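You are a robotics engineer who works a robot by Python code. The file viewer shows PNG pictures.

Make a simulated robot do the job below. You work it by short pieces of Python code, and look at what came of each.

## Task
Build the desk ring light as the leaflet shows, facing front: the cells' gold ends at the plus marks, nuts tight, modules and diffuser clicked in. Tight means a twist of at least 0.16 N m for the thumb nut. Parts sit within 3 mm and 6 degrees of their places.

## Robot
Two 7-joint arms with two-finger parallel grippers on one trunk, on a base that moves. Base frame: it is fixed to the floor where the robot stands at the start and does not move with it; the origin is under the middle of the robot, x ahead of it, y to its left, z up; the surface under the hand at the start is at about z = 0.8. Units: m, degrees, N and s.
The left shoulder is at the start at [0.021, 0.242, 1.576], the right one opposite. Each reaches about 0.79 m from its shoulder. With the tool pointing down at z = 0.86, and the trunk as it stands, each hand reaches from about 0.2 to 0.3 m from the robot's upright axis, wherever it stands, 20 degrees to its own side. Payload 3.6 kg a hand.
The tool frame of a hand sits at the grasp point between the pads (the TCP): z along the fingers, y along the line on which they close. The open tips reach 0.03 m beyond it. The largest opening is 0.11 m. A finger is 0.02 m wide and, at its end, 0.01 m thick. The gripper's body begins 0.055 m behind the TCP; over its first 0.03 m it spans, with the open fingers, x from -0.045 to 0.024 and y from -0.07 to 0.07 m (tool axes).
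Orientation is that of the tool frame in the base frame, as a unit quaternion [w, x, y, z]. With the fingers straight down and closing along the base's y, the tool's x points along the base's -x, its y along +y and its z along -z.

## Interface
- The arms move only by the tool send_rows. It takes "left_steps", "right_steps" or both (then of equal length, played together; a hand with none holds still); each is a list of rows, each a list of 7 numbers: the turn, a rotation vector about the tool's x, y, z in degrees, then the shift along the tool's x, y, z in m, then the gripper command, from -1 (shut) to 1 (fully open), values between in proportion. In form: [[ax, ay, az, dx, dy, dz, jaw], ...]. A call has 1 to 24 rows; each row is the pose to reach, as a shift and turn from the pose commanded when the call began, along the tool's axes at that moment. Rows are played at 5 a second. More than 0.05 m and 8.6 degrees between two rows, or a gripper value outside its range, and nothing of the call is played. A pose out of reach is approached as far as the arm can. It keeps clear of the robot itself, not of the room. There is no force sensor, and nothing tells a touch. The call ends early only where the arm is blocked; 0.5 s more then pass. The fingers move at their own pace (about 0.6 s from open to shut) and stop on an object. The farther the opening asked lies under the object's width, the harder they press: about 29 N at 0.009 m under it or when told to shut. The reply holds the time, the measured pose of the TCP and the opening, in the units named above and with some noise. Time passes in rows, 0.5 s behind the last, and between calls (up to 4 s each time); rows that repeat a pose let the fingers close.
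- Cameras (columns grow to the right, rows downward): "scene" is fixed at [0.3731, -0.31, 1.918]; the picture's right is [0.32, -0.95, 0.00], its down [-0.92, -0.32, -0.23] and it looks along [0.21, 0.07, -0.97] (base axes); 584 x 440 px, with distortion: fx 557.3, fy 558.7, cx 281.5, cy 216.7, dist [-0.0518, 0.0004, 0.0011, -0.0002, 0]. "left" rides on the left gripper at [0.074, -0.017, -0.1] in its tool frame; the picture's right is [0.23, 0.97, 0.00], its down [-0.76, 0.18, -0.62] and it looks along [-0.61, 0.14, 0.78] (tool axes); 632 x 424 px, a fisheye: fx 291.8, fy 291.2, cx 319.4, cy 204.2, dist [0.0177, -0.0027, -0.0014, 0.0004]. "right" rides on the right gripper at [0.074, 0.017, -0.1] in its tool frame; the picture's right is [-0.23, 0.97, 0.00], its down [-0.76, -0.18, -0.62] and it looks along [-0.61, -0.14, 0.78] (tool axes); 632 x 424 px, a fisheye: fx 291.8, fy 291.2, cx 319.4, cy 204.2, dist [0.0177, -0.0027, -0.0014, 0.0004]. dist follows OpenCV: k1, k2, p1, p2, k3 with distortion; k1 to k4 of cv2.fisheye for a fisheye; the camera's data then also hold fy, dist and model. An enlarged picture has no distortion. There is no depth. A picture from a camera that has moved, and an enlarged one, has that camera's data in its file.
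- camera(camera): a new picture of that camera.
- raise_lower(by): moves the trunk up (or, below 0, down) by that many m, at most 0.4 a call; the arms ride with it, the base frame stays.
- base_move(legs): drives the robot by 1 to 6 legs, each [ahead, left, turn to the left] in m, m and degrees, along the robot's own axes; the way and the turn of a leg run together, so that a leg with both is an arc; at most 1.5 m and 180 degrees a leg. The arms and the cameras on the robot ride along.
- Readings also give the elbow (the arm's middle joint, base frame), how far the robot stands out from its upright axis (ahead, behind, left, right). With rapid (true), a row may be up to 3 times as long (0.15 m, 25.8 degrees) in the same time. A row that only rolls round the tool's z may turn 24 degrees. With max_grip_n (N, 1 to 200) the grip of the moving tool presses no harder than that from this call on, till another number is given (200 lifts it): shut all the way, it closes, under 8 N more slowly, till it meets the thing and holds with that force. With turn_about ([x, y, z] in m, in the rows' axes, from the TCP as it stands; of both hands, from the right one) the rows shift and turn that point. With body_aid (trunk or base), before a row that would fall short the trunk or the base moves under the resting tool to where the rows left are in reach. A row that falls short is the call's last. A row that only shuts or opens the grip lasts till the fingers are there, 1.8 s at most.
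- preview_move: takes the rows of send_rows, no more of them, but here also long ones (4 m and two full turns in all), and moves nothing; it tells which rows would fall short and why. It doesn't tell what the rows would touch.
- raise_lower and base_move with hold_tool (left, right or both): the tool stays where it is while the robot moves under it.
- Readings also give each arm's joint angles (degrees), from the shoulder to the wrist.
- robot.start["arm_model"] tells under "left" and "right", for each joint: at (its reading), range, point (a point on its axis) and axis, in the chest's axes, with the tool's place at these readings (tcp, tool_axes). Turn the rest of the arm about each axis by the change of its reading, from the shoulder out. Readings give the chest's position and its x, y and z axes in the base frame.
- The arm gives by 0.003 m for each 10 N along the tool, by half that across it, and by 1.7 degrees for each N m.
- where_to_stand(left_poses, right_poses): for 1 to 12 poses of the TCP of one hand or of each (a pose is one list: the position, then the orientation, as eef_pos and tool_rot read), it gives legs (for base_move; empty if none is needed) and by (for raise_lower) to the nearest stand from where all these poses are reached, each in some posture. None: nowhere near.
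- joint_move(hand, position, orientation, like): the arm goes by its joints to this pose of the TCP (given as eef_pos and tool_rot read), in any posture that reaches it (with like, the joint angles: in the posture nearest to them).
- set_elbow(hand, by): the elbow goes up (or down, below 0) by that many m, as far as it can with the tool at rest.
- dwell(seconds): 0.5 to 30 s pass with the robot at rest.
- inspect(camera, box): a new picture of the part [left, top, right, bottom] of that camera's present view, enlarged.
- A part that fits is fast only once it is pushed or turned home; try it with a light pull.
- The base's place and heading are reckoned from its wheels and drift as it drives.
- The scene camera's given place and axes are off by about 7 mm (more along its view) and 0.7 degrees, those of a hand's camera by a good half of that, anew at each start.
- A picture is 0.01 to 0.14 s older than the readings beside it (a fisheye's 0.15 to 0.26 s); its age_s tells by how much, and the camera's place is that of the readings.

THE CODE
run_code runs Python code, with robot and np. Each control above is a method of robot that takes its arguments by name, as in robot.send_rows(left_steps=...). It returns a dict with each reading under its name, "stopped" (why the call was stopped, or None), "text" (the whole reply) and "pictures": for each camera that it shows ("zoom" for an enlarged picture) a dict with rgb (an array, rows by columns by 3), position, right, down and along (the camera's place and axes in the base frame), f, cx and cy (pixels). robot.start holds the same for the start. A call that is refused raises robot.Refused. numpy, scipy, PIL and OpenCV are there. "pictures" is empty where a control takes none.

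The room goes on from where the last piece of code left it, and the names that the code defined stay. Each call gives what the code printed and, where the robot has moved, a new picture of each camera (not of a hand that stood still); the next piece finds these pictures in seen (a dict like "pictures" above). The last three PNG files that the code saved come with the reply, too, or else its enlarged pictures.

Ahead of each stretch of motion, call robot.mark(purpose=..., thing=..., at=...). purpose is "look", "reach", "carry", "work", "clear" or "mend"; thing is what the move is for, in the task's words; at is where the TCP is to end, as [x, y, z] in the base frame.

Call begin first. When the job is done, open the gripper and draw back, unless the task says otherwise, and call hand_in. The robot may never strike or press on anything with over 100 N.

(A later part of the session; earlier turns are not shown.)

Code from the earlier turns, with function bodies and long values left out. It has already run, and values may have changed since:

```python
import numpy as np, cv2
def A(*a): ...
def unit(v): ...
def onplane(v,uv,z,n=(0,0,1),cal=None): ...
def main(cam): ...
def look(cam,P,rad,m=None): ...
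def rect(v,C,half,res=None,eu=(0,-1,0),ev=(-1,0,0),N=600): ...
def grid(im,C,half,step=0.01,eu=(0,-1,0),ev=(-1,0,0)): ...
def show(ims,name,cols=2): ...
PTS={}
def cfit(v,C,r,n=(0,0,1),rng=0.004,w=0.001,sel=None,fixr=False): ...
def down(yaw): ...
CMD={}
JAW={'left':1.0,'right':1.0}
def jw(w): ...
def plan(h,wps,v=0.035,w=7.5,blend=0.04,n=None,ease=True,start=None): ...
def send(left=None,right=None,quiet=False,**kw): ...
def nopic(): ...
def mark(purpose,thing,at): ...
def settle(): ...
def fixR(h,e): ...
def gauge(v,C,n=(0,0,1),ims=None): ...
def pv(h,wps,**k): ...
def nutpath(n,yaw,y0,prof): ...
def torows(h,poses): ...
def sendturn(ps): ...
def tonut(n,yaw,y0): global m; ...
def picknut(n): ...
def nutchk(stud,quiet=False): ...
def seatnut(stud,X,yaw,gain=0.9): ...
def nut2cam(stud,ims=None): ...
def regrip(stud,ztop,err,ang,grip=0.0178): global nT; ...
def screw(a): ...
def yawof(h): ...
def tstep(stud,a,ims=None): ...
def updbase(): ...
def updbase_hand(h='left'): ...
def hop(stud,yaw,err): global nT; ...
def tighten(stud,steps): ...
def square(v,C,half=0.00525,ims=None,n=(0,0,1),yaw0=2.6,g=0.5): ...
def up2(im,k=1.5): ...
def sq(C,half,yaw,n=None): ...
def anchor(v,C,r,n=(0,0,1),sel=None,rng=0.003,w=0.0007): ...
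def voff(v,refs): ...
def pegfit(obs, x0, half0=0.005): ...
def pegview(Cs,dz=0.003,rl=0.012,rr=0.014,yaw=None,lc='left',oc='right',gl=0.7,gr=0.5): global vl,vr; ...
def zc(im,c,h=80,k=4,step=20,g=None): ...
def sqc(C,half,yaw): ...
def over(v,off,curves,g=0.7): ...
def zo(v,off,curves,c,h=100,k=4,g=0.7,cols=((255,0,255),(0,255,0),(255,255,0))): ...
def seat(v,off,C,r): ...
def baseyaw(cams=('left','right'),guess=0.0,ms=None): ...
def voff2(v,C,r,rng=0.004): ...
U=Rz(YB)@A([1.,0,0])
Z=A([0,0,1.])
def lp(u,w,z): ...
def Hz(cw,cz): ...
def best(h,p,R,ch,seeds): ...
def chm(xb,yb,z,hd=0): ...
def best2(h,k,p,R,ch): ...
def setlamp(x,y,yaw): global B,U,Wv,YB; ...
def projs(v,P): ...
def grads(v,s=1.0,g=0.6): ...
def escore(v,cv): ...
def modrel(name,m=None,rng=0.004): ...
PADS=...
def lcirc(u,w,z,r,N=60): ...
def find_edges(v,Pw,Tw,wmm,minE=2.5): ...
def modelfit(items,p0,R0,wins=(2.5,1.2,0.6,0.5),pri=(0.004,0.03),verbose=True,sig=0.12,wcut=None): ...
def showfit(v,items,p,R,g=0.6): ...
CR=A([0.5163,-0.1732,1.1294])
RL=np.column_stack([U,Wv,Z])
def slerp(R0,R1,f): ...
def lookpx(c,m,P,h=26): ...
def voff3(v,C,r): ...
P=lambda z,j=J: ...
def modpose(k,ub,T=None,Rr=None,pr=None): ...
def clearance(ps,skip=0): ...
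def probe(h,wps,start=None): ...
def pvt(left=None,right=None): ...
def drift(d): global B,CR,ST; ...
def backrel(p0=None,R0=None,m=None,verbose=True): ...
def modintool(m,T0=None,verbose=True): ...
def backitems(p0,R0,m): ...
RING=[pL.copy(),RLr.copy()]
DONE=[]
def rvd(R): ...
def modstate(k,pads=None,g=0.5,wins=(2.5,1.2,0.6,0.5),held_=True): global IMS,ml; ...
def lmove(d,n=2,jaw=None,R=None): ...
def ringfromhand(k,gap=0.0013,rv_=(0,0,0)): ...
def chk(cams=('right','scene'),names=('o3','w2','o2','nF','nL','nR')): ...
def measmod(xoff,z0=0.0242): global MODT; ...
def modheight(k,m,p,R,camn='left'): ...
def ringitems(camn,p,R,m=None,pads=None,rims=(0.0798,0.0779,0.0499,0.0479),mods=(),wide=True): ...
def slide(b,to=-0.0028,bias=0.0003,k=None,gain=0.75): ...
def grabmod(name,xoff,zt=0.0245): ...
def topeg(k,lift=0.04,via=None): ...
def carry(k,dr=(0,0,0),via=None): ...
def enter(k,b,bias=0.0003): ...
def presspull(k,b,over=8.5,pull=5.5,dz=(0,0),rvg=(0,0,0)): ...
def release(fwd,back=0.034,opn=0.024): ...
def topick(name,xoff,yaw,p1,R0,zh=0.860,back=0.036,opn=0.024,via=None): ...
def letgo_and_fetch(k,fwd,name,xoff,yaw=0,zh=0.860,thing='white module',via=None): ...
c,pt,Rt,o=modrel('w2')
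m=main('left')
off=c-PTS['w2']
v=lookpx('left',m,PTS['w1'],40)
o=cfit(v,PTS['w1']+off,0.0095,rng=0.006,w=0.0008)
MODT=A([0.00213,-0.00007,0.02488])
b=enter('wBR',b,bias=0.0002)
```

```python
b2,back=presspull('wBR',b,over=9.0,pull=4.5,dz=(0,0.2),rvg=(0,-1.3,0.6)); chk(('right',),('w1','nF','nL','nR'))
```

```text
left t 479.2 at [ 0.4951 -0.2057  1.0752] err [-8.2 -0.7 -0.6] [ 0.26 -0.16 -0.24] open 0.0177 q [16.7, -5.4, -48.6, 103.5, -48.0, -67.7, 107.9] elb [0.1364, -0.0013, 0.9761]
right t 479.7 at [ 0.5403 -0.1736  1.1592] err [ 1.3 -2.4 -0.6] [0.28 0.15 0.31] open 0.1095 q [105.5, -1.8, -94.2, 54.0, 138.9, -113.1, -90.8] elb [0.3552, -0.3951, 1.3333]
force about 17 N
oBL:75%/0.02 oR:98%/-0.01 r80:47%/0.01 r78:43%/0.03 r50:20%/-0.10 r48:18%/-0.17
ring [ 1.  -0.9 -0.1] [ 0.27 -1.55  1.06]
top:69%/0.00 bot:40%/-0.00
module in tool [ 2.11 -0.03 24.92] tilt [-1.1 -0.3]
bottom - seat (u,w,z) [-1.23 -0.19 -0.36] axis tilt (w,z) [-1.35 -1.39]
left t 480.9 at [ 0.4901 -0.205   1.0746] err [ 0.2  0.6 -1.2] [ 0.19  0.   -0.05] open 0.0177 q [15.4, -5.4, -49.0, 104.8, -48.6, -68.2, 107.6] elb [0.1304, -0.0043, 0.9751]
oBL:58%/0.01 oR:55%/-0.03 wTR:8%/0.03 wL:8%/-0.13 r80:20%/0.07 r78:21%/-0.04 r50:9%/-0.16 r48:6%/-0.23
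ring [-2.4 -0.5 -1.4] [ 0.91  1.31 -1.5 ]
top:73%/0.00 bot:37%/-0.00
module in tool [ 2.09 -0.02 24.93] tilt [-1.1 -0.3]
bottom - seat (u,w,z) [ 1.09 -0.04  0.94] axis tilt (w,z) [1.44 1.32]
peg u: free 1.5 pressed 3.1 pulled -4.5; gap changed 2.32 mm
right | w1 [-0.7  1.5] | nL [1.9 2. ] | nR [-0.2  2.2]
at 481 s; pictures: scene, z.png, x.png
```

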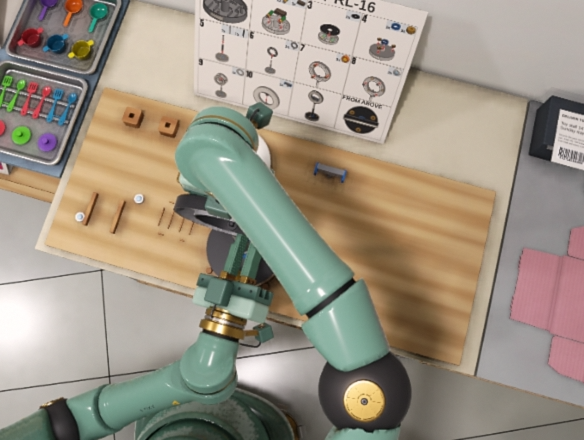

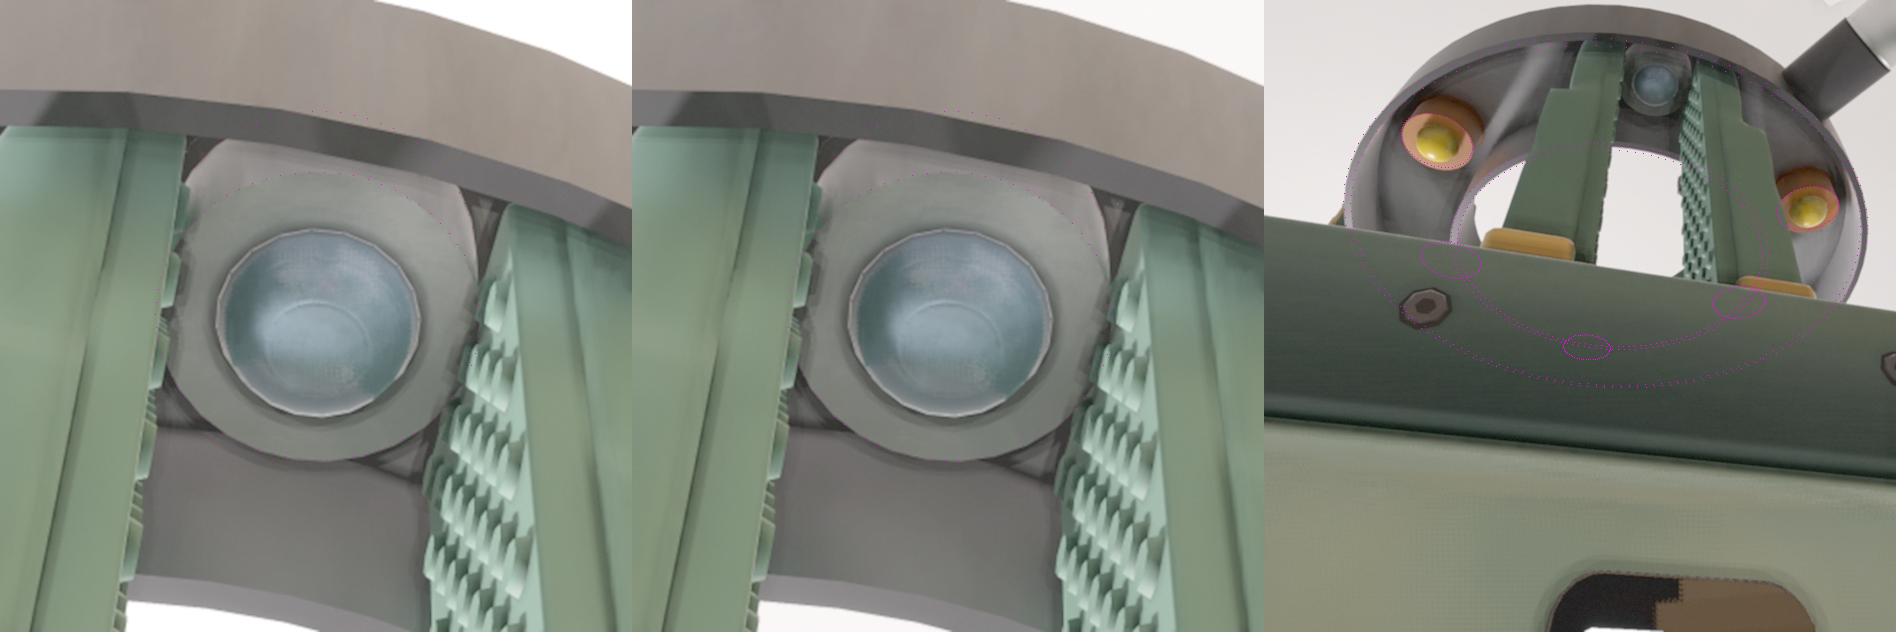

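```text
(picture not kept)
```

```python
ringfromhand('wBR',0.0012,(0.3,-1.5,1.1)); b3=modstate('wBR',wins=(1.5,1.0,0.6,0.5)); u2=(RING[0]+RING[1]@A([0,*PADS['wBR']])-CR)@U; print(u2*1e3)
ms_=main('scene'); v=look('scene',PTS['w3'],0.05,ms_); o=cfit(v,PTS['w3'],0.0095,rng=0.005,w=0.0008); print(o)
C=PTS['w3'].copy(); im=grid(rect(v,C,0.04,N=600),C,0.04,0.01)
C2=A([C[0]+0.02,C[1]-0.01,0.849]); im2=grid(rect(look('scene',C2,0.07,ms_),C2,0.06,N=600),C2,0.06,0.01)
mr=main('right'); vr=lookpx('right',mr,PTS['w3'],30)
show([im,im2,vr['rgb']],'z',3); nopic()
```

```text
oBL:75%/0.01 oR:98%/-0.02 r80:47%/0.01 r78:42%/0.03 r50:20%/-0.08 r48:18%/-0.15
ring [-4.1 -0.1 -0.8] [ 0.3  -1.41  1.1 ]
top:68%/0.00 bot:40%/-0.02
module in tool [ 2.14 -0.   24.88] tilt [-1.2 -0.5]
bottom - seat (u,w,z) [-1.18 -0.19 -0.32] axis tilt (w,z) [-1.17 -1.38]
-2.1760297235613666
(array([0.4772, 0.1701, 0.8223]), np.float64(0.009487930573490838), np.float64(0.8666666666666667), 0.04397857590739133)
at 481 s; pictures: z.png, x.png
```

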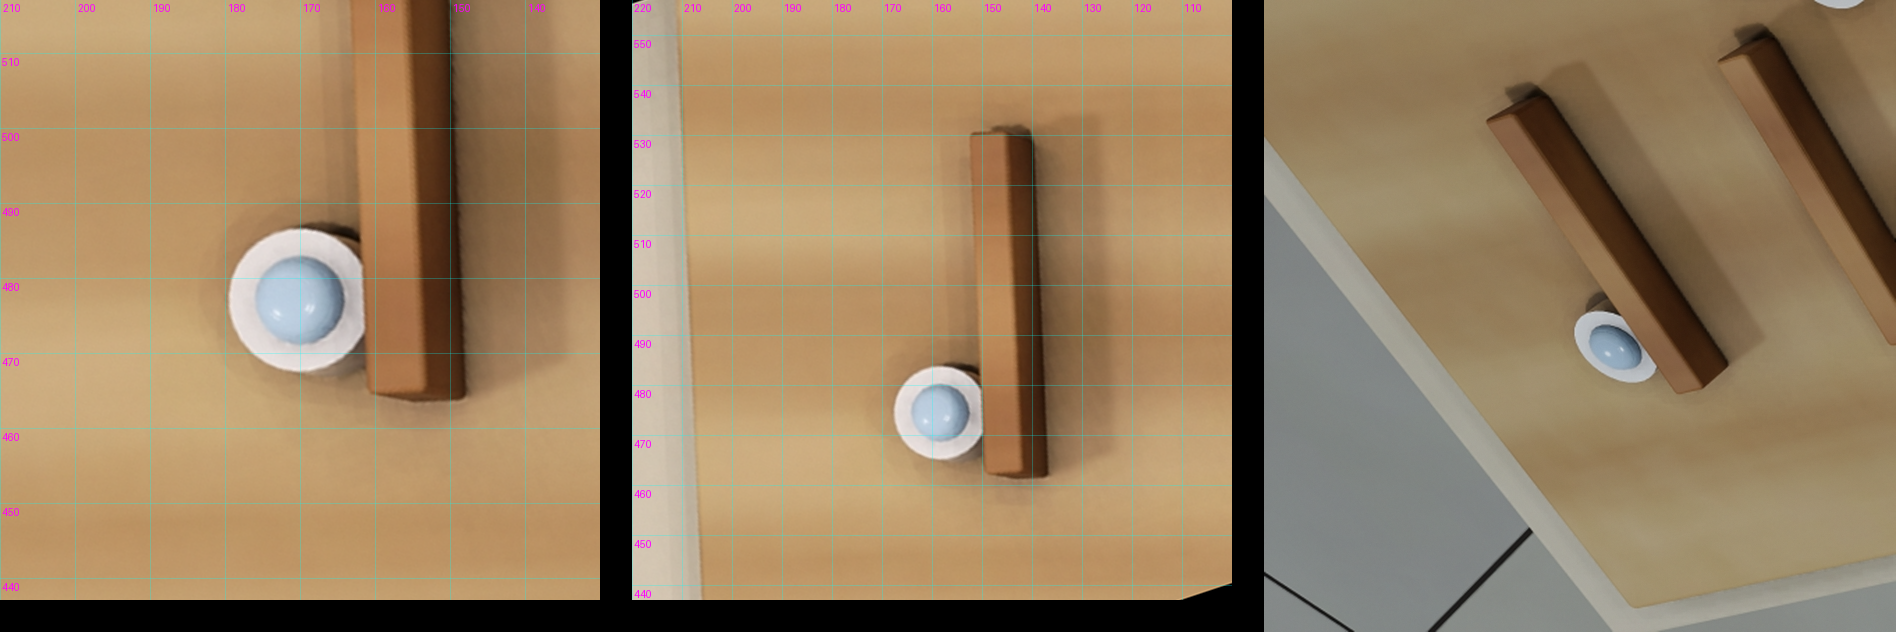

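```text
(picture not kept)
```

```python
PTS['w3']=o[0].copy()
letgo_and_fetch('wBR',0.0032,'w3',-0.0018,yaw=-87.4,zh=0.866,via=A([0.45,0.02,1.01]))
c,pt,Rt,o=modrel('w3'); nopic()
```

```text
22 [0, 16, 26, 29, 30, 34, 44, 60, 79, 101, 123, 136, 149, 165, 182, 201, 219, 238, 257, 270, 282, 287] every row is in reach
left t 482.5 at [ 0.4922 -0.2056  1.0747] err [-0.9 -0.1 -1.1] [ 0.19  0.   -0.24] open 0.0234 q [15.7, -5.5, -48.7, 104.4, -48.4, -67.9, 107.5] elb [0.13, -0.0043, 0.9763]
left t 487.3 at [0.4774 0.1727 0.8648] err [ 0.2  0.8 -1.2] [ 0.27 -0.08 -0.36] open 0.0339 q [53.5, 51.9, -68.7, 81.4, 93.3, -88.9, -33.3] elb [0.222, 0.2789, 1.1409]
w3 [0.4786 0.1711 0.8223] r 9.47 inl 0.93 tool [0.4777 0.173  0.8653]
at 488 s; pictures: scene, left, x.png
```

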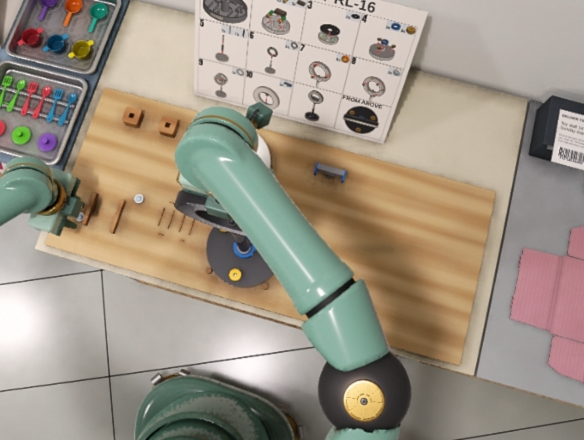

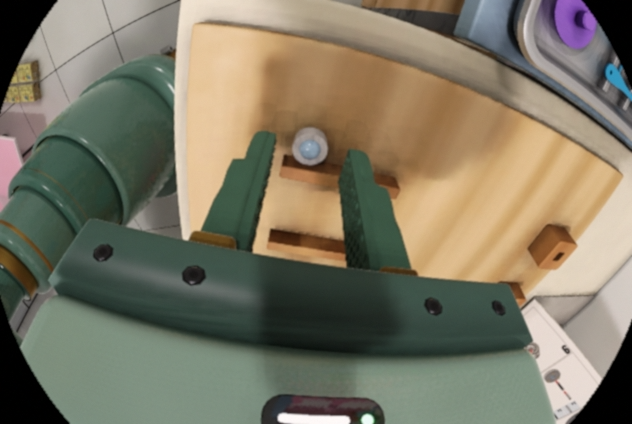

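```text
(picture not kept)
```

```python
im=grabmod('w3',-0.002)
b=carry('wTR',dr=(0,4,0),via=A([0.455,0.0,1.07])); show(IMS,'z'); nopic()
```

```text
w3 [0.4786 0.1711 0.8223] r 9.47 inl 0.92 tool [0.4777 0.173  0.8653]
move [  0.8   0.1 -18.4]
left t 489.5 at [0.4791 0.1732 0.8468] err [ 1.1  1.2 -0.8] [ 0.23  0.09 -0.37] open 0.0177 q [52.3, 50.0, -68.7, 77.9, 91.7, -86.6, -35.7] elb [0.2239, 0.2718, 1.1339]
top:77%/0.01 bot:100%/-0.03
module in tool [-2.55 -0.11 24.01] tilt [ 0.3 -0. ]
by rim [-2.8  -0.05 24.45] z reading gives 24.5
18 [290, 269, 243, 219, 196, 174, 155, 138, 123, 105, 71, 37, 20, 21, 25, 26, 18, 14] every row is in reach
left t 494.0 at [ 0.4639 -0.2089  1.1815] err [-1.  -2.7 -1. ] [ 0.2  -0.37 -0.06] open 0.0177 q [44.3, 2.9, -68.1, 118.2, -8.4, -114.5, 64.9] elb [0.2634, 0.0362, 1.0385]
right t 494.0 at [ 0.5391 -0.1713  1.1593] err [ 0.4 -4.  -0.5] [ 0.15  0.42 -0.2 ] open 0.1095 q [105.5, -2.5, -94.4, 53.6, 139.2, -113.2, -89.9] elb [0.3573, -0.3931, 1.3323]
oTL:95%/-0.03 oR:96%/-0.03 wTR:50%/0.01 wL:55%/0.04 r80:56%/0.10 r78:54%/-0.01 r50:84%/0.02 r48:92%/-0.06
ring [ 1.1 -0.1 -0.1] [ 0.04 -0.27  0.06]
top:75%/0.01 bot:100%/-0.00
module in tool [-2.3  -0.1  23.97] tilt [ 2.2 -0.1]
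bottom - seat (u,w,z) [-31.11  -2.12  -0.77] axis tilt (w,z) [-0.16  0.07]
at 494 s; pictures: scene, right, left, z.png, x.png
```

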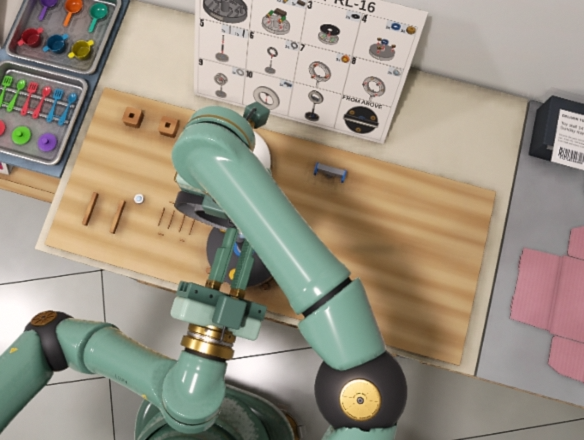

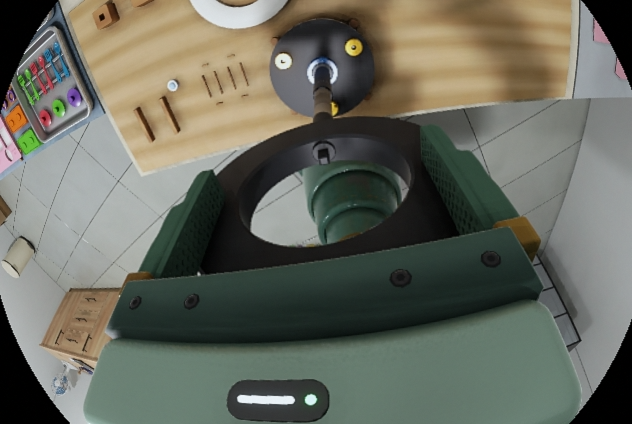

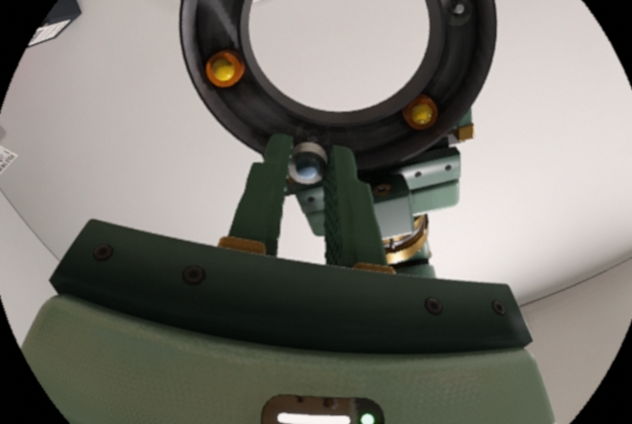

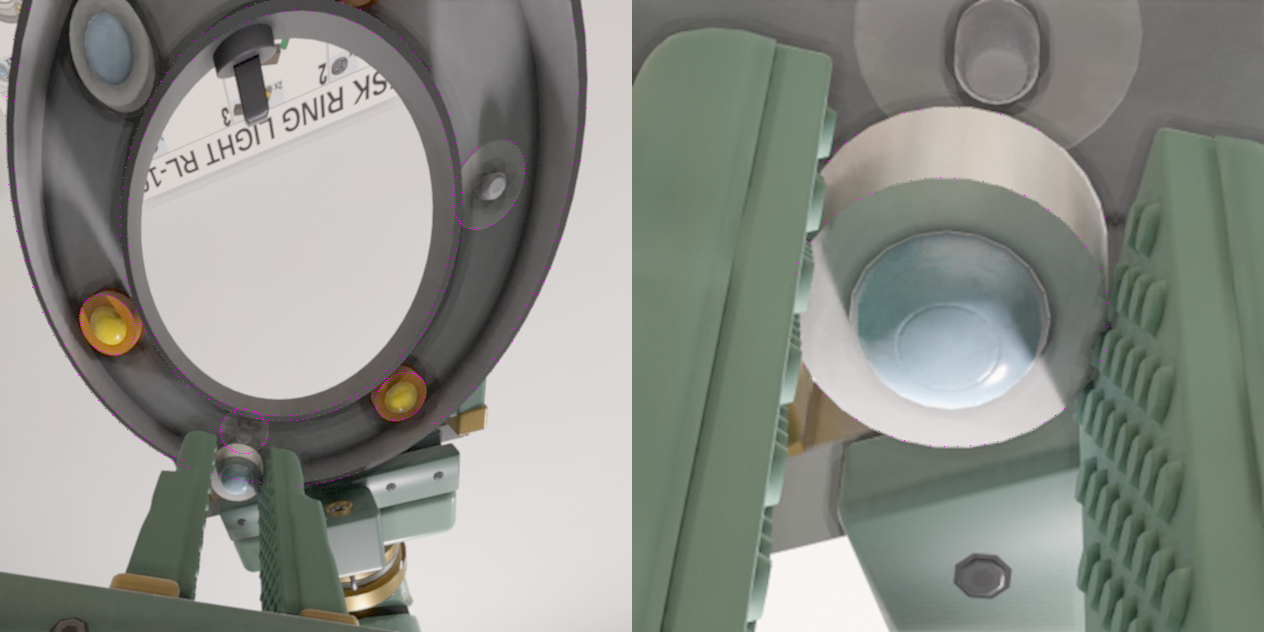

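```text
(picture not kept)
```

```python
dx=-0.0022-MODT[0]; MODT=A([-0.0022,-0.0001,0.0241]); b=b+A([0,dx*0.5,-dx*0.866]); b=enter('wTR',b,bias=0.0002)
```

```text
left t 495.5 at [ 0.4847 -0.2044  1.1812] err [-1.5 -0.9 -2.3] [ 0.3  -0.27 -0.1 ] open 0.0177 q [46.8, 4.5, -67.0, 115.8, -6.6, -111.9, 65.7] elb [0.2724, 0.0459, 1.0486]
oTL:95%/-0.05 oR:95%/-0.02 wL:53%/-0.01 r80:51%/0.12 r78:46%/0.03 r50:70%/0.02 r48:90%/-0.06
ring [ 0.6 -0.6 -1.1] [ 0.13 -0.15  0.02]
top:69%/0.00 bot:96%/-0.01
module in tool [-2.25 -0.05 23.94] tilt [ 1.7 -0.7]
bottom - seat (u,w,z) [-9.98  1.64 -0.28] axis tilt (w,z) [-0.15  0.12]
left t 496.7 at [ 0.4855 -0.2055  1.1818] err [-1.  -1.  -1.7] [ 0.21 -0.26 -0.06] open 0.0177 q [46.9, 4.1, -67.0, 115.5, -6.6, -111.9, 65.6] elb [0.2728, 0.0431, 1.0513]
oTL:95%/-0.03 oR:95%/-0.03 wL:55%/-0.01 r80:57%/0.11 r78:46%/0.02 r50:75%/0.01 r48:90%/-0.07
ring [ 1.2  0.3 -1.5] [ 0.04 -0.17  0.08]
top:68%/-0.00 bot:96%/-0.01
module in tool [-2.25 -0.08 23.92] tilt [ 1.9 -0.4]
bottom - seat (u,w,z) [-9.62 -0.33  0.35] axis tilt (w,z) [-0.15  0.08]
left t 498.5 at [ 0.491  -0.2041  1.1823] err [-2.4 -0.2 -0.8] [ 0.15 -0.2  -0.13] open 0.0177 q [47.4, 4.5, -66.7, 114.6, -6.4, -110.7, 65.6] elb [0.2748, 0.0451, 1.0542]
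oTL:95%/-0.06 oR:95%/-0.03 wL:51%/-0.05 r80:54%/0.09 r78:45%/-0.01 r50:70%/0.01 r48:89%/-0.05
ring [-0.   0.6 -0.3] [-0.07 -0.19  0.08]
top:77%/0.00 bot:25%/-0.02
module in tool [-2.52 -0.1  24.33] tilt [1.9 0.2]
bottom - seat (u,w,z) [-2.94  0.34 -0.43] axis tilt (w,z) [-0.21  0.02]
at 499 s; pictures: scene, left, z.png, x.png
```

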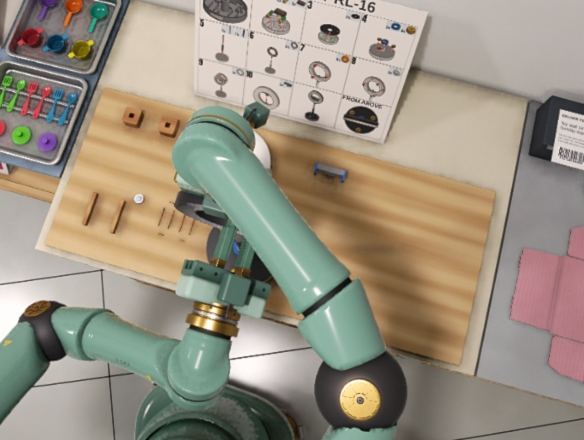

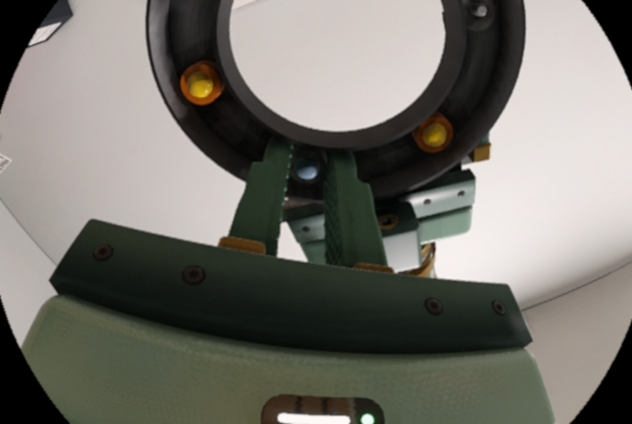

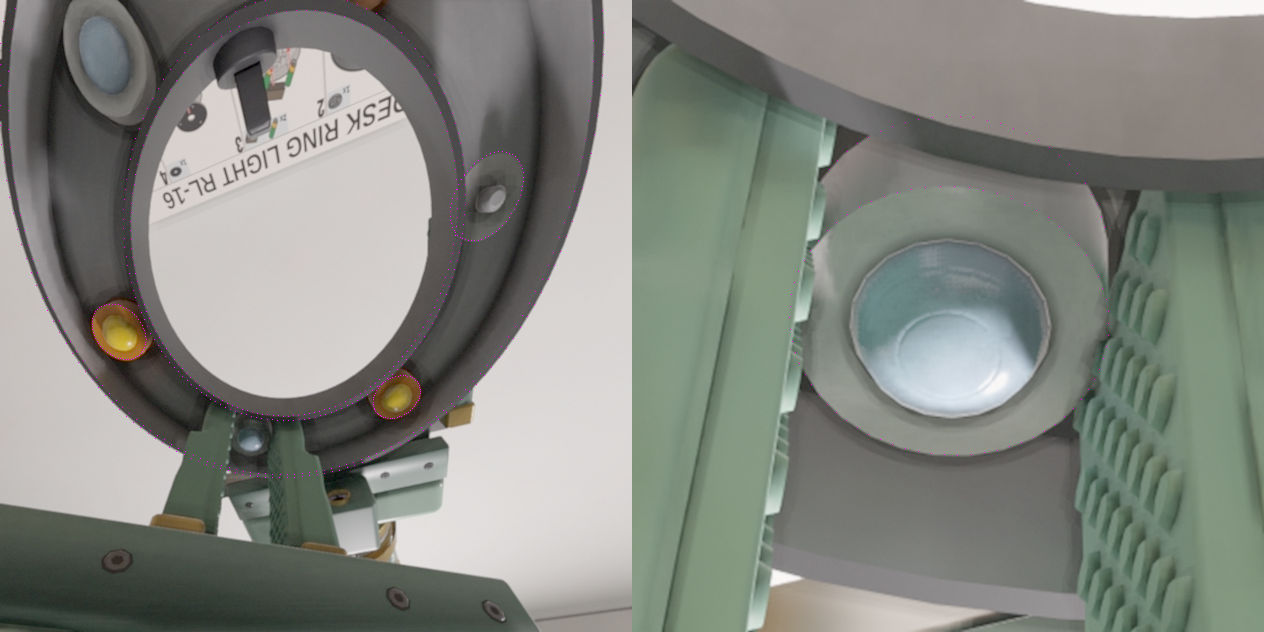

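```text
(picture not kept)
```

```python
b2,back=presspull('wTR',b,over=8.5,pull=6,dz=(-0.2,0.2),rvg=(0,1.5,1.0))
```

```text
left t 500.0 at [ 0.4973 -0.2057  1.1815] err [-6.5 -2.1 -1.8] [ 0.11 -0.15 -0.39] open 0.0177 q [48.0, 4.4, -66.4, 113.6, -6.3, -109.6, 65.5] elb [0.2777, 0.0466, 1.0558]
right t 500.5 at [ 0.5432 -0.1718  1.1599] err [ 4.5 -4.5  0.1] [0.19 0.46 0.3 ] open 0.1095 q [105.3, -2.7, -94.2, 52.6, 139.2, -113.6, -91.0] elb [0.3525, -0.3902, 1.3288]
force about 18 N
oTL:95%/-0.05 oR:95%/-0.04 wL:51%/-0.01 r80:52%/0.10 r78:43%/-0.00 r50:65%/0.03 r48:87%/-0.07
ring [ 2.5 -1.4 -1. ] [-0.14  1.54  0.65]
top:66%/0.00 bot:14%/0.01
module in tool [-2.27  0.03 24.07] tilt [ 1.4 -1.3]
bottom - seat (u,w,z) [-1.21  0.15 -0.27] axis tilt (w,z) [-1.04  1.69]
left t 501.5 at [ 0.4875 -0.2063  1.1821] err [-1.8 -2.  -1.2] [ 0.14 -0.3  -0.12] open 0.0177 q [47.5, 4.3, -67.1, 115.0, -6.1, -111.7, 66.0] elb [0.2776, 0.0447, 1.05]
oTL:93%/-0.04 oR:95%/-0.02 wL:50%/-0.01 r80:55%/0.11 r78:40%/-0.03 r50:76%/0.00 r48:90%/-0.05
ring [-4.5 -1.4 -0.4] [-0.28 -0.53 -0.1 ]
top:75%/0.01 bot:25%/-0.02
module in tool [-2.51 -0.08 24.34] tilt [ 0.6 -0. ]
bottom - seat (u,w,z) [-1.28  0.25 -0.41] axis tilt (w,z) [ 0.   -0.25]
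peg u: free -0.1 pressed 4.3 pulled -5.1; gap changed -0.07 mm
at 502 s; pictures: scene, left, z.png, x.png
```

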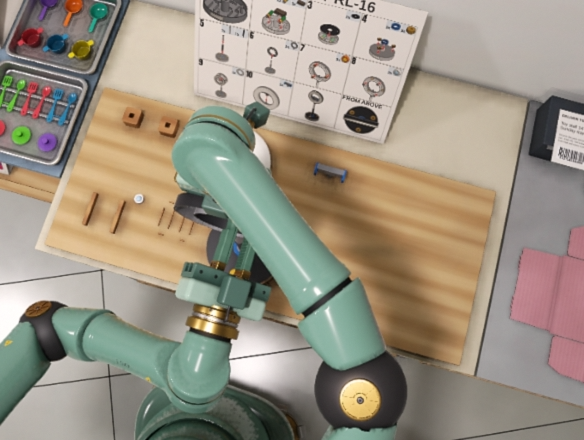

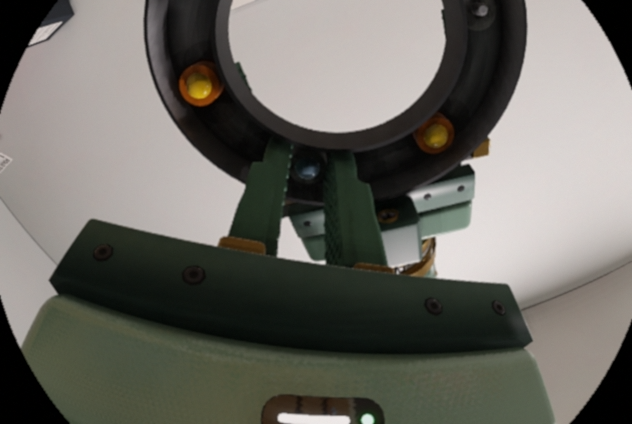

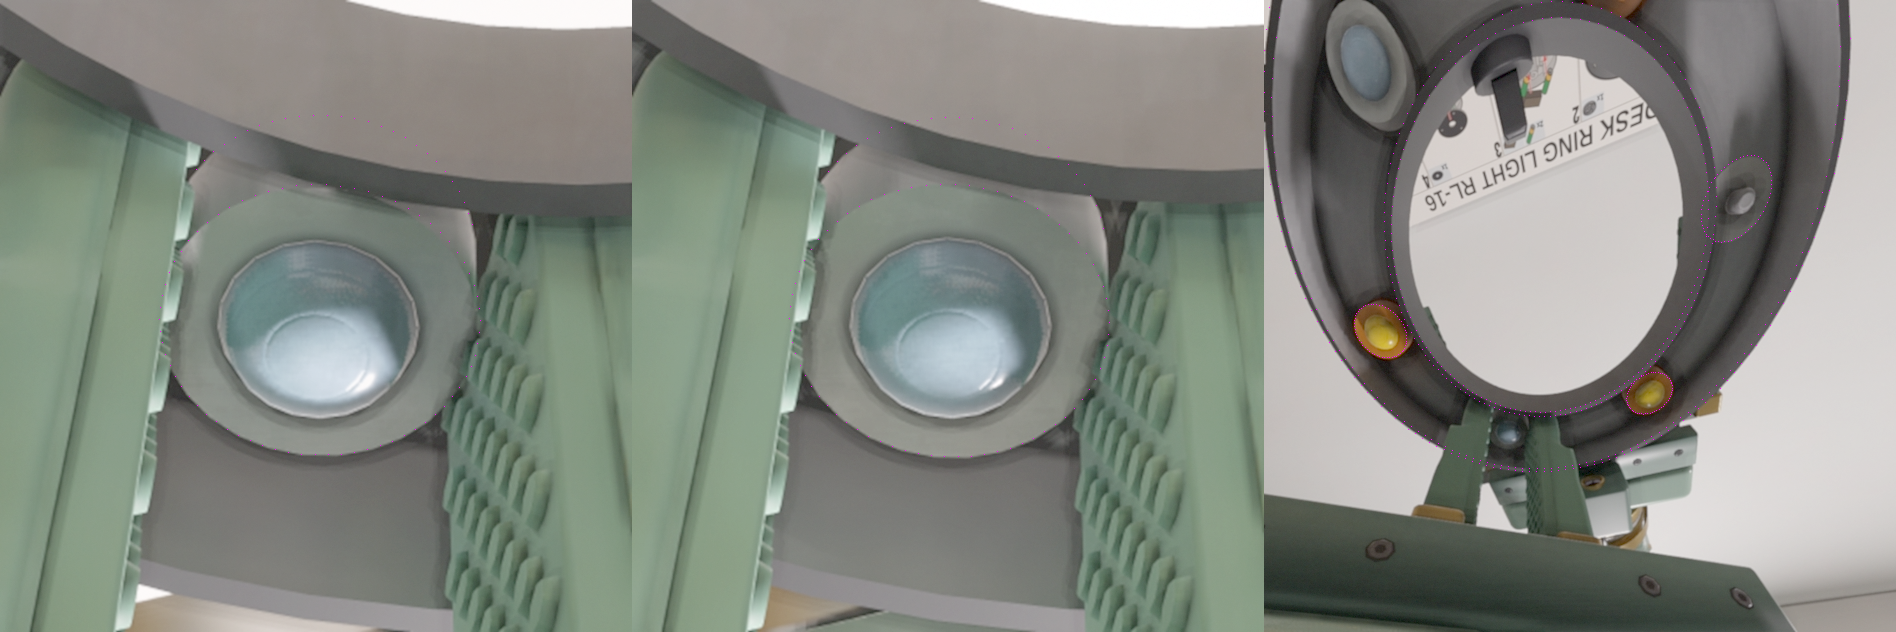

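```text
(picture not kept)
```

```python
letgo_and_fetch('wTR',0.0052,'w1',0.0018,yaw=-45,zh=0.864,via=A([0.46,-0.02,1.06]))
c,pt,Rt,o=modrel('w1'); nopic()
```

```text
17 [0, 14, 25, 26, 20, 17, 30, 56, 70, 65, 69, 86, 113, 142, 162, 178, 184] every row is in reach
left t 503.1 at [ 0.4923 -0.2038  1.1822] err [-2.2  0.3 -1.1] [ 0.08 -0.24 -0.14] open 0.0237 q [47.9, 4.5, -66.7, 114.3, -6.0, -110.8, 66.0] elb [0.2768, 0.0502, 1.054]
left t 506.9 at [0.5528 0.0681 0.8642] err [1.4 0.  0.2] [ 0.02 -0.22 -0.3 ] open 0.0339 q [44.8, 17.5, -28.1, 62.0, 68.4, -114.7, 7.7] elb [0.2676, 0.1298, 1.0613]
w1 [0.5525 0.0693 0.8223] r 9.45 inl 0.93 tool [0.5529 0.0682 0.8644]
at 507 s; pictures: scene, left, x.png
```

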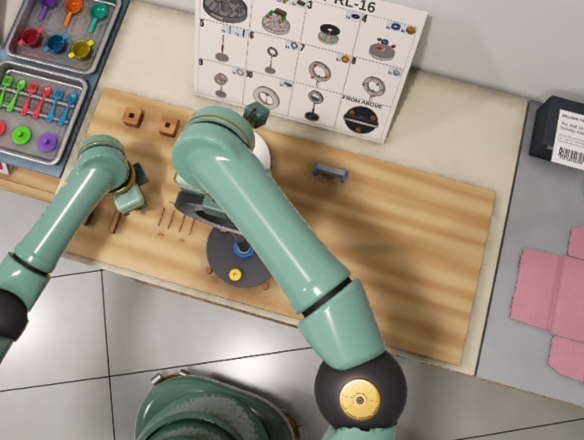

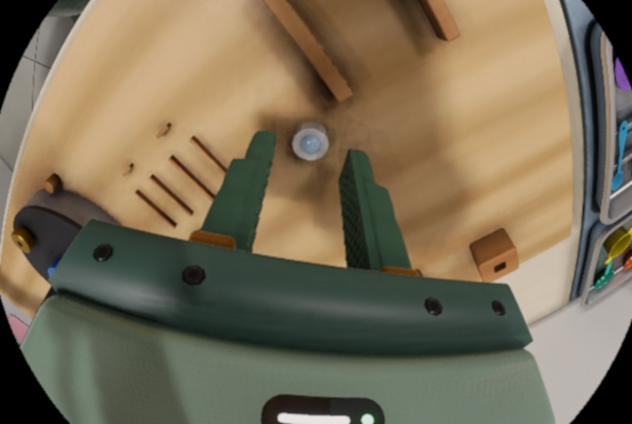

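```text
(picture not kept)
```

```python
im=grabmod('w1',0.0018)
b=carry('wL',dr=(0,6.5,0),via=A([0.47,0.01,1.02])); show(IMS,'z'); nopic()
```

```text
w1 [0.5525 0.0693 0.8223] r 9.46 inl 0.93 tool [0.5529 0.0682 0.8644]
move [  0.9  -0.2 -17.6]
left t 509.0 at [0.5527 0.0685 0.8456] err [ 0.4  0.5 -0.8] [-0.08 -0.13 -0.37] open 0.0176 q [45.2, 16.8, -29.0, 57.7, 65.8, -109.6, 4.1] elb [0.2675, 0.125, 1.0596]
top:75%/0.00 bot:100%/-0.01
module in tool [ 2.06 -0.06 23.34] tilt [ 0.5 -0.6]
by rim [ 1.85 -0.06 23.68] z reading gives 22.9
16 [188, 164, 151, 141, 133, 122, 109, 94, 83, 73, 68, 53, 27, 25, 17, 14] every row is in reach
left t 513.2 at [ 0.4599 -0.1132  1.1299] err [-1.5  0.5  0.4] [-0.07 -0.27 -0.38] open 0.0173 q [38.2, 23.8, -68.3, 128.6, -11.7, -105.8, 10.5] elb [0.2261, 0.1498, 1.0356]
right t 513.2 at [ 0.5396 -0.164   1.1601] err [ 1.2 -3.3  0.3] [ 0.17  0.48 -0.29] open 0.1095 q [105.3, -3.8, -94.2, 52.1, 139.2, -113.4, -90.0] elb [0.3542, -0.3831, 1.332]
oBL:90%/-0.03 oTL:83%/-0.00 wBR:66%/0.02 wL:48%/0.09 r80:52%/-0.02 r78:57%/-0.02 r50:18%/-0.02 r48:15%/-0.12
ring [0.4 0.1 0.4] [ 0.09 -0.11 -0.03]
top:72%/0.01 bot:100%/-0.01
module in tool [ 2.02 -0.09 23.56] tilt [ 1.  -0.2]
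bottom - seat (u,w,z) [-31.2   -0.2   -0.33] axis tilt (w,z) [-0.33  0.12]
at 514 s; pictures: scene, right, left, z.png, x.png
```

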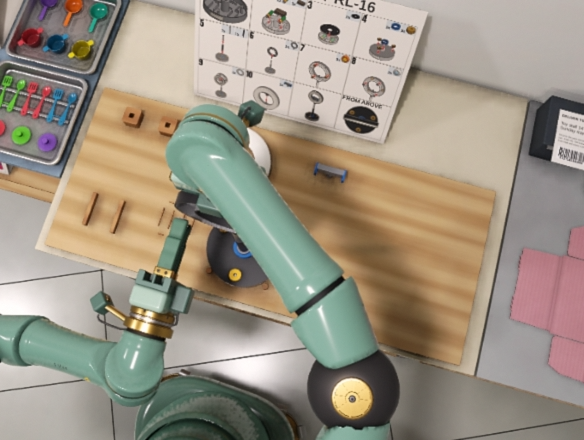

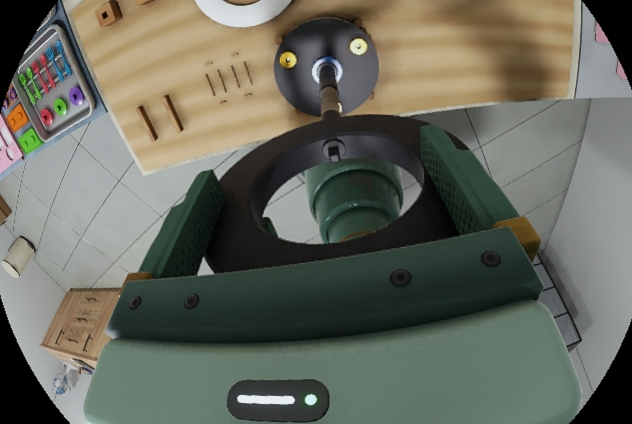

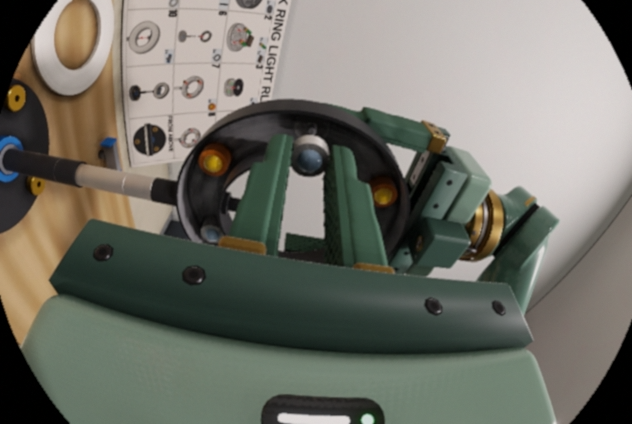

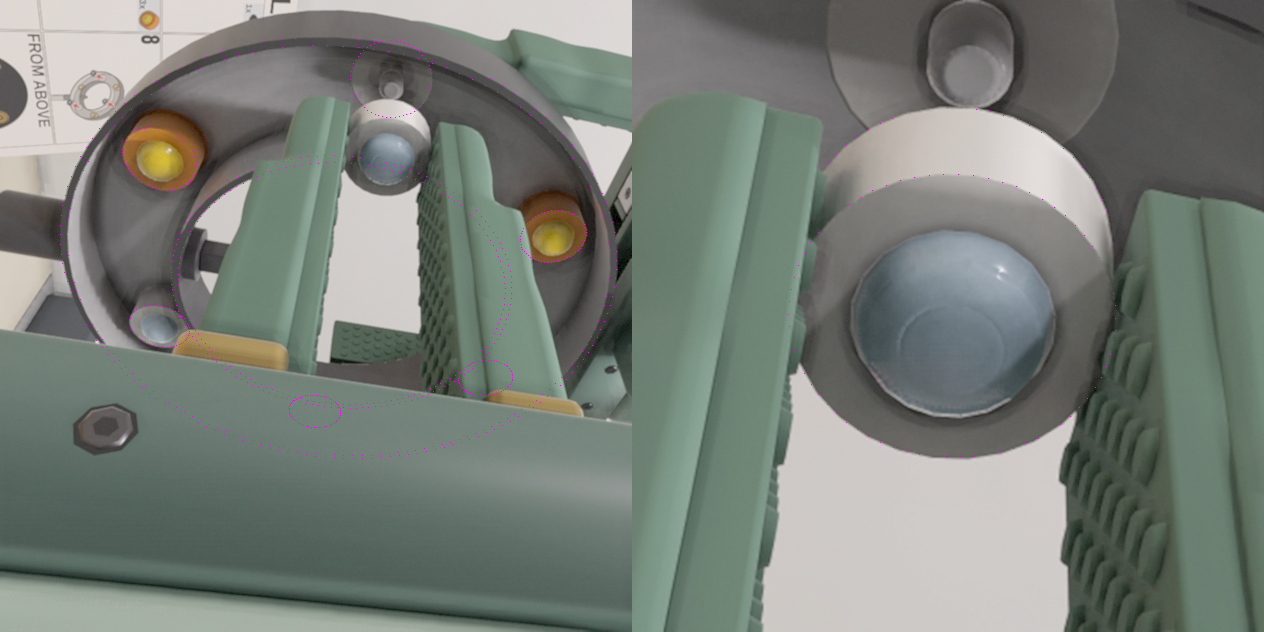

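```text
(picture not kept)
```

```python
MODT=A([0.0020,-0.00008,0.0236]); b=enter('wL',b,bias=0.0002)
```

```text
left t 514.9 at [ 0.4814 -0.1126  1.1277] err [-1.5 -0.2 -2. ] [-0.04 -0.2  -0.32] open 0.0173 q [41.0, 24.0, -67.7, 125.3, -9.9, -103.4, 11.2] elb [0.2386, 0.1492, 1.0437]
oBL:48%/0.10 oTL:36%/0.06 wTR:11%/0.04 r80:12%/-0.02 r78:12%/0.08 r48:5%/0.13
ring [1.2 1.  1.2] [1.34 2.89 0.49]
top:77%/-0.00 bot:100%/0.00
module in tool [ 2.42  0.08 23.49] tilt [-3.3 -2.1]
bottom - seat (u,w,z) [-9.48 -1.11 -4.25] axis tilt (w,z) [-0.76  3.11]
left t 516.1 at [ 0.4835 -0.1116  1.1323] err [ 0.3 -0.2 -0.5] [-0.1  -0.22 -0.36] open 0.0173 q [41.2, 24.1, -67.2, 125.6, -9.4, -103.4, 10.7] elb [0.2394, 0.1536, 1.0438]
oBL:35%/0.03 oTL:25%/0.15 wBR:11%/-0.05 wTR:13%/-0.12 r80:29%/-0.06 r78:22%/0.04 r50:9%/0.21 r48:3%/-0.28
ring [ 5.5 -0.2 -0.1] [0.94 0.68 3.77]
top:75%/-0.00 bot:77%/-0.00
module in tool [ 2.13 -0.01 23.47] tilt [-0.  -1.2]
bottom - seat (u,w,z) [-8.22  1.34  1.8 ] axis tilt (w,z) [-4.12  0.94]
Traceback (most recent call last):
  File "code217", line 2, in <module>
    MODT=A([0.0020,-0.00008,0.0236]); b=enter('wL',b,bias=0.0002)
                                        ~~~~~^^^^^^^^^^^^^^^^^^^^
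  File "code204", line 10, in enter
    assert np.abs(e).max()<1.0 and b[0]<-0.0075
           ^^^^^^^^^^^^^^^^^^^^^^^^^^^^^^^^^^^^
AssertionError
at 517 s; pictures: scene, left, 3047_zoom.png, 3048_zoom.png, 3049_zoom.png
```

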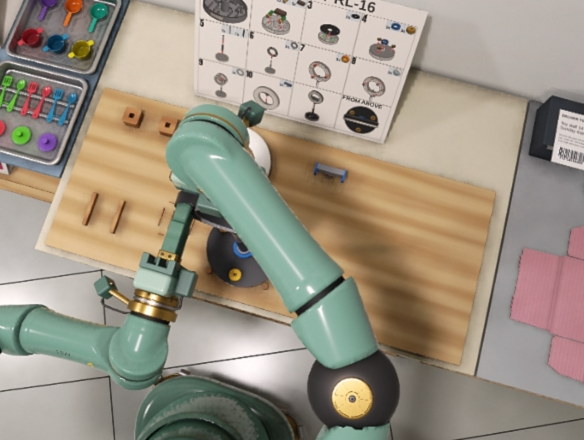

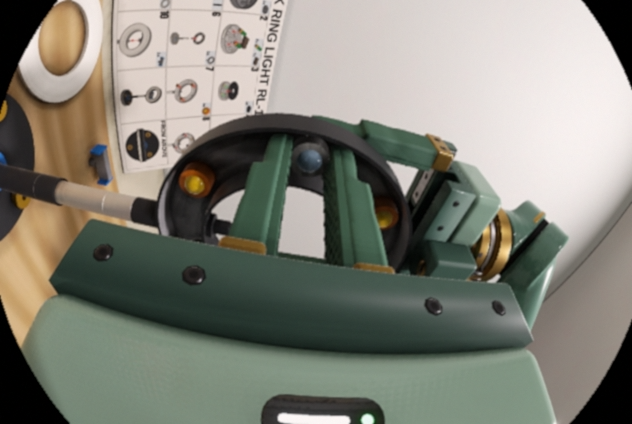

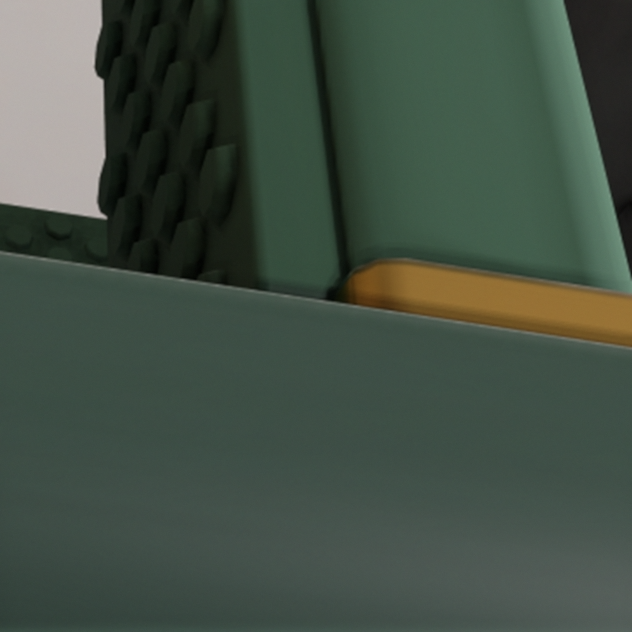

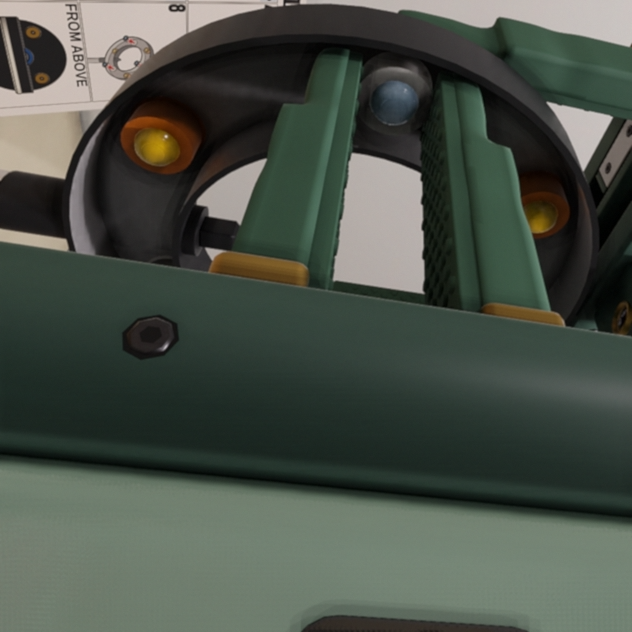

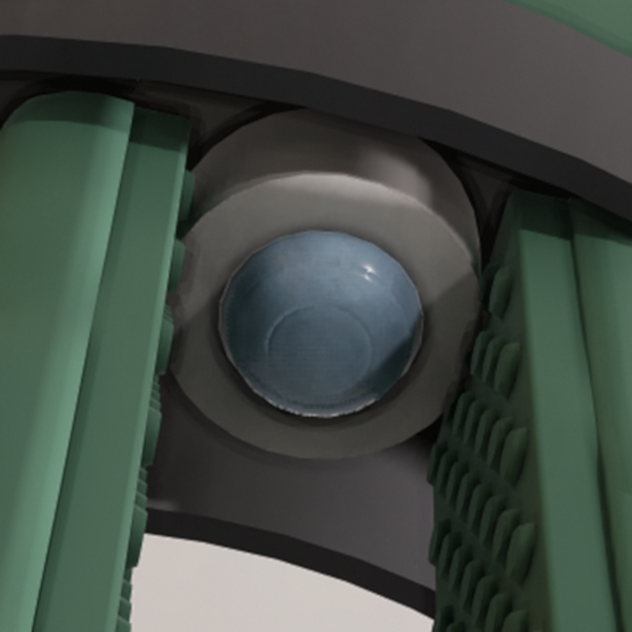

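```python
RING[0]=CR+U*0.0005; RING[1]=RL.copy()
b=modstate('wL',wins=(2,1.2,0.6,0.5)); i1=IMS
t_,Rr_,imb=backrel(CR,RL)
show(i1+[imb],'z',3); nopic()
```

```text
oBL:98%/0.02 oTL:56%/-0.01 r80:47%/-0.00 r78:48%/0.00 r50:20%/-0.02 r48:18%/-0.17
ring [ 1.1  0.2 -1.2] [ 0.11 -0.04 -0.22]
top:77%/-0.00 bot:77%/-0.00
module in tool [ 2.12 -0.01 23.49] tilt [-0.  -1.2]
bottom - seat (u,w,z) [-8.41  0.72  3.88] axis tilt (w,z) [-0.14  0.18]
o:48%/0.02 i:52%/-0.06 f:2%/0.37
ring by right [ 0.1  0.5 -0.7] [-0.01 -0.67 -0.04] tool in ring [22.4  7.6 31. ] gaps Ltip Ltop Rtip Rtop [1.8 2.8 1.9 2.9]
at 517 s; pictures: z.png, x.png
```

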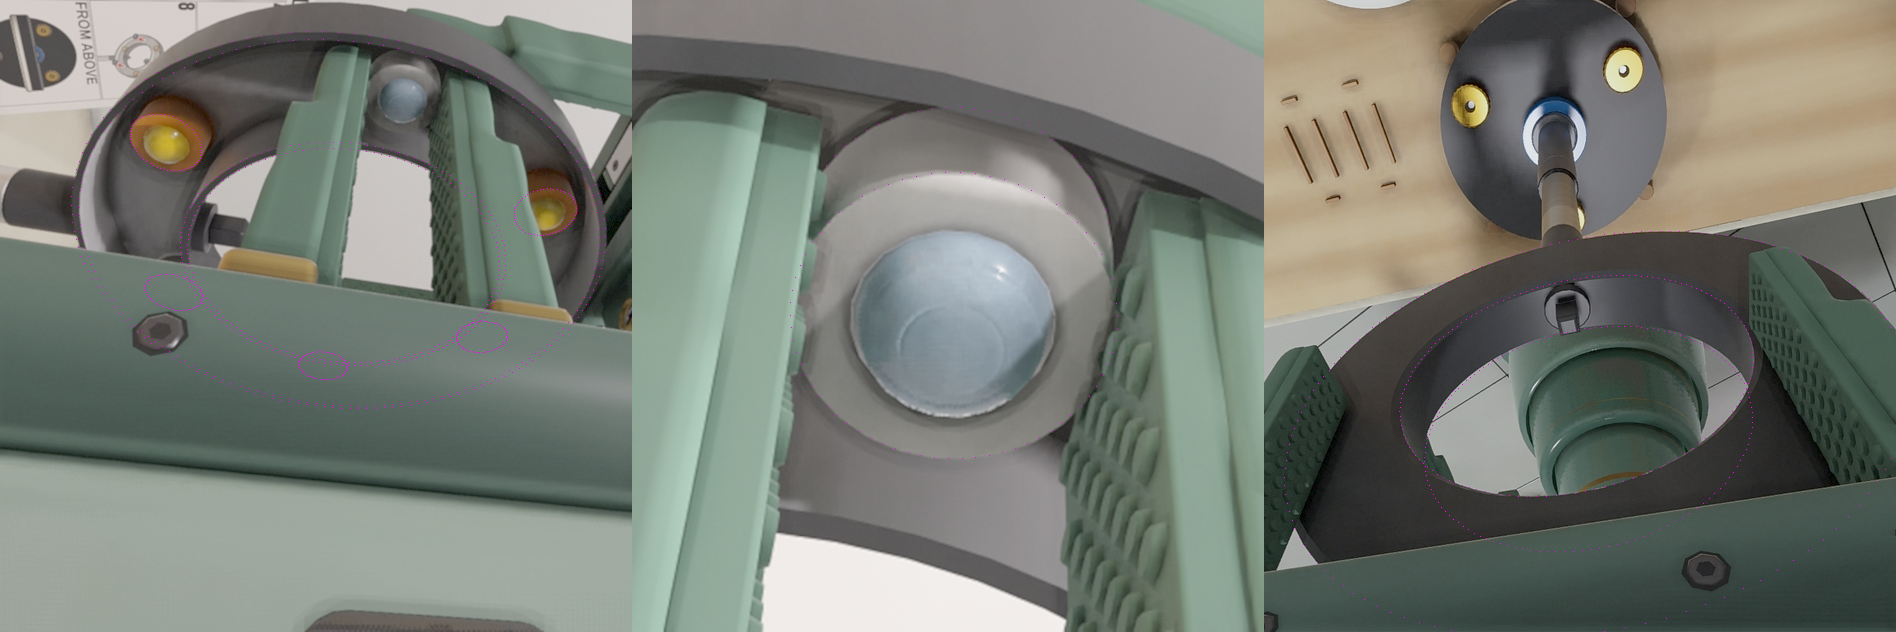

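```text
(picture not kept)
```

```python
MODT=A([0.00205,-0.00005,0.02355]); mark('mend','white module',list(CMD['left'][0]-Z*0.0035))
lmove((-0.8,-0.4,-3.3),n=3)
RING[0]=CR+U*0.0008-Z*0.001; RING[1]=RL.copy(); b=modstate('wL',wins=(2,1.2,0.6,0.5)); show(IMS,'z'); nopic()
```

```text
left t 517.4 at [ 0.481  -0.1133  1.1274] err [-1.3 -1.5 -2. ] [-0.1  -0.27 -0.37] open 0.0173 q [40.8, 24.1, -67.7, 125.3, -10.1, -103.3, 11.2] elb [0.2397, 0.1503, 1.0382]
oBL:45%/-0.01 oTL:53%/-0.02 wBR:10%/-0.06 wTR:11%/-0.04 r80:19%/0.09 r78:28%/-0.05 r50:10%/0.05 r48:7%/-0.08
ring [ 1.7 -0.  -1.8] [0.15 0.01 3.2 ]
top:65%/0.01 bot:100%/-0.01
module in tool [ 2.07 -0.12 23.45] tilt [ 0.8 -0.2]
bottom - seat (u,w,z) [-7.6  -0.57 -0.25] axis tilt (w,z) [-3.58  0.25]
at 518 s; pictures: scene, left, z.png, x.png
```

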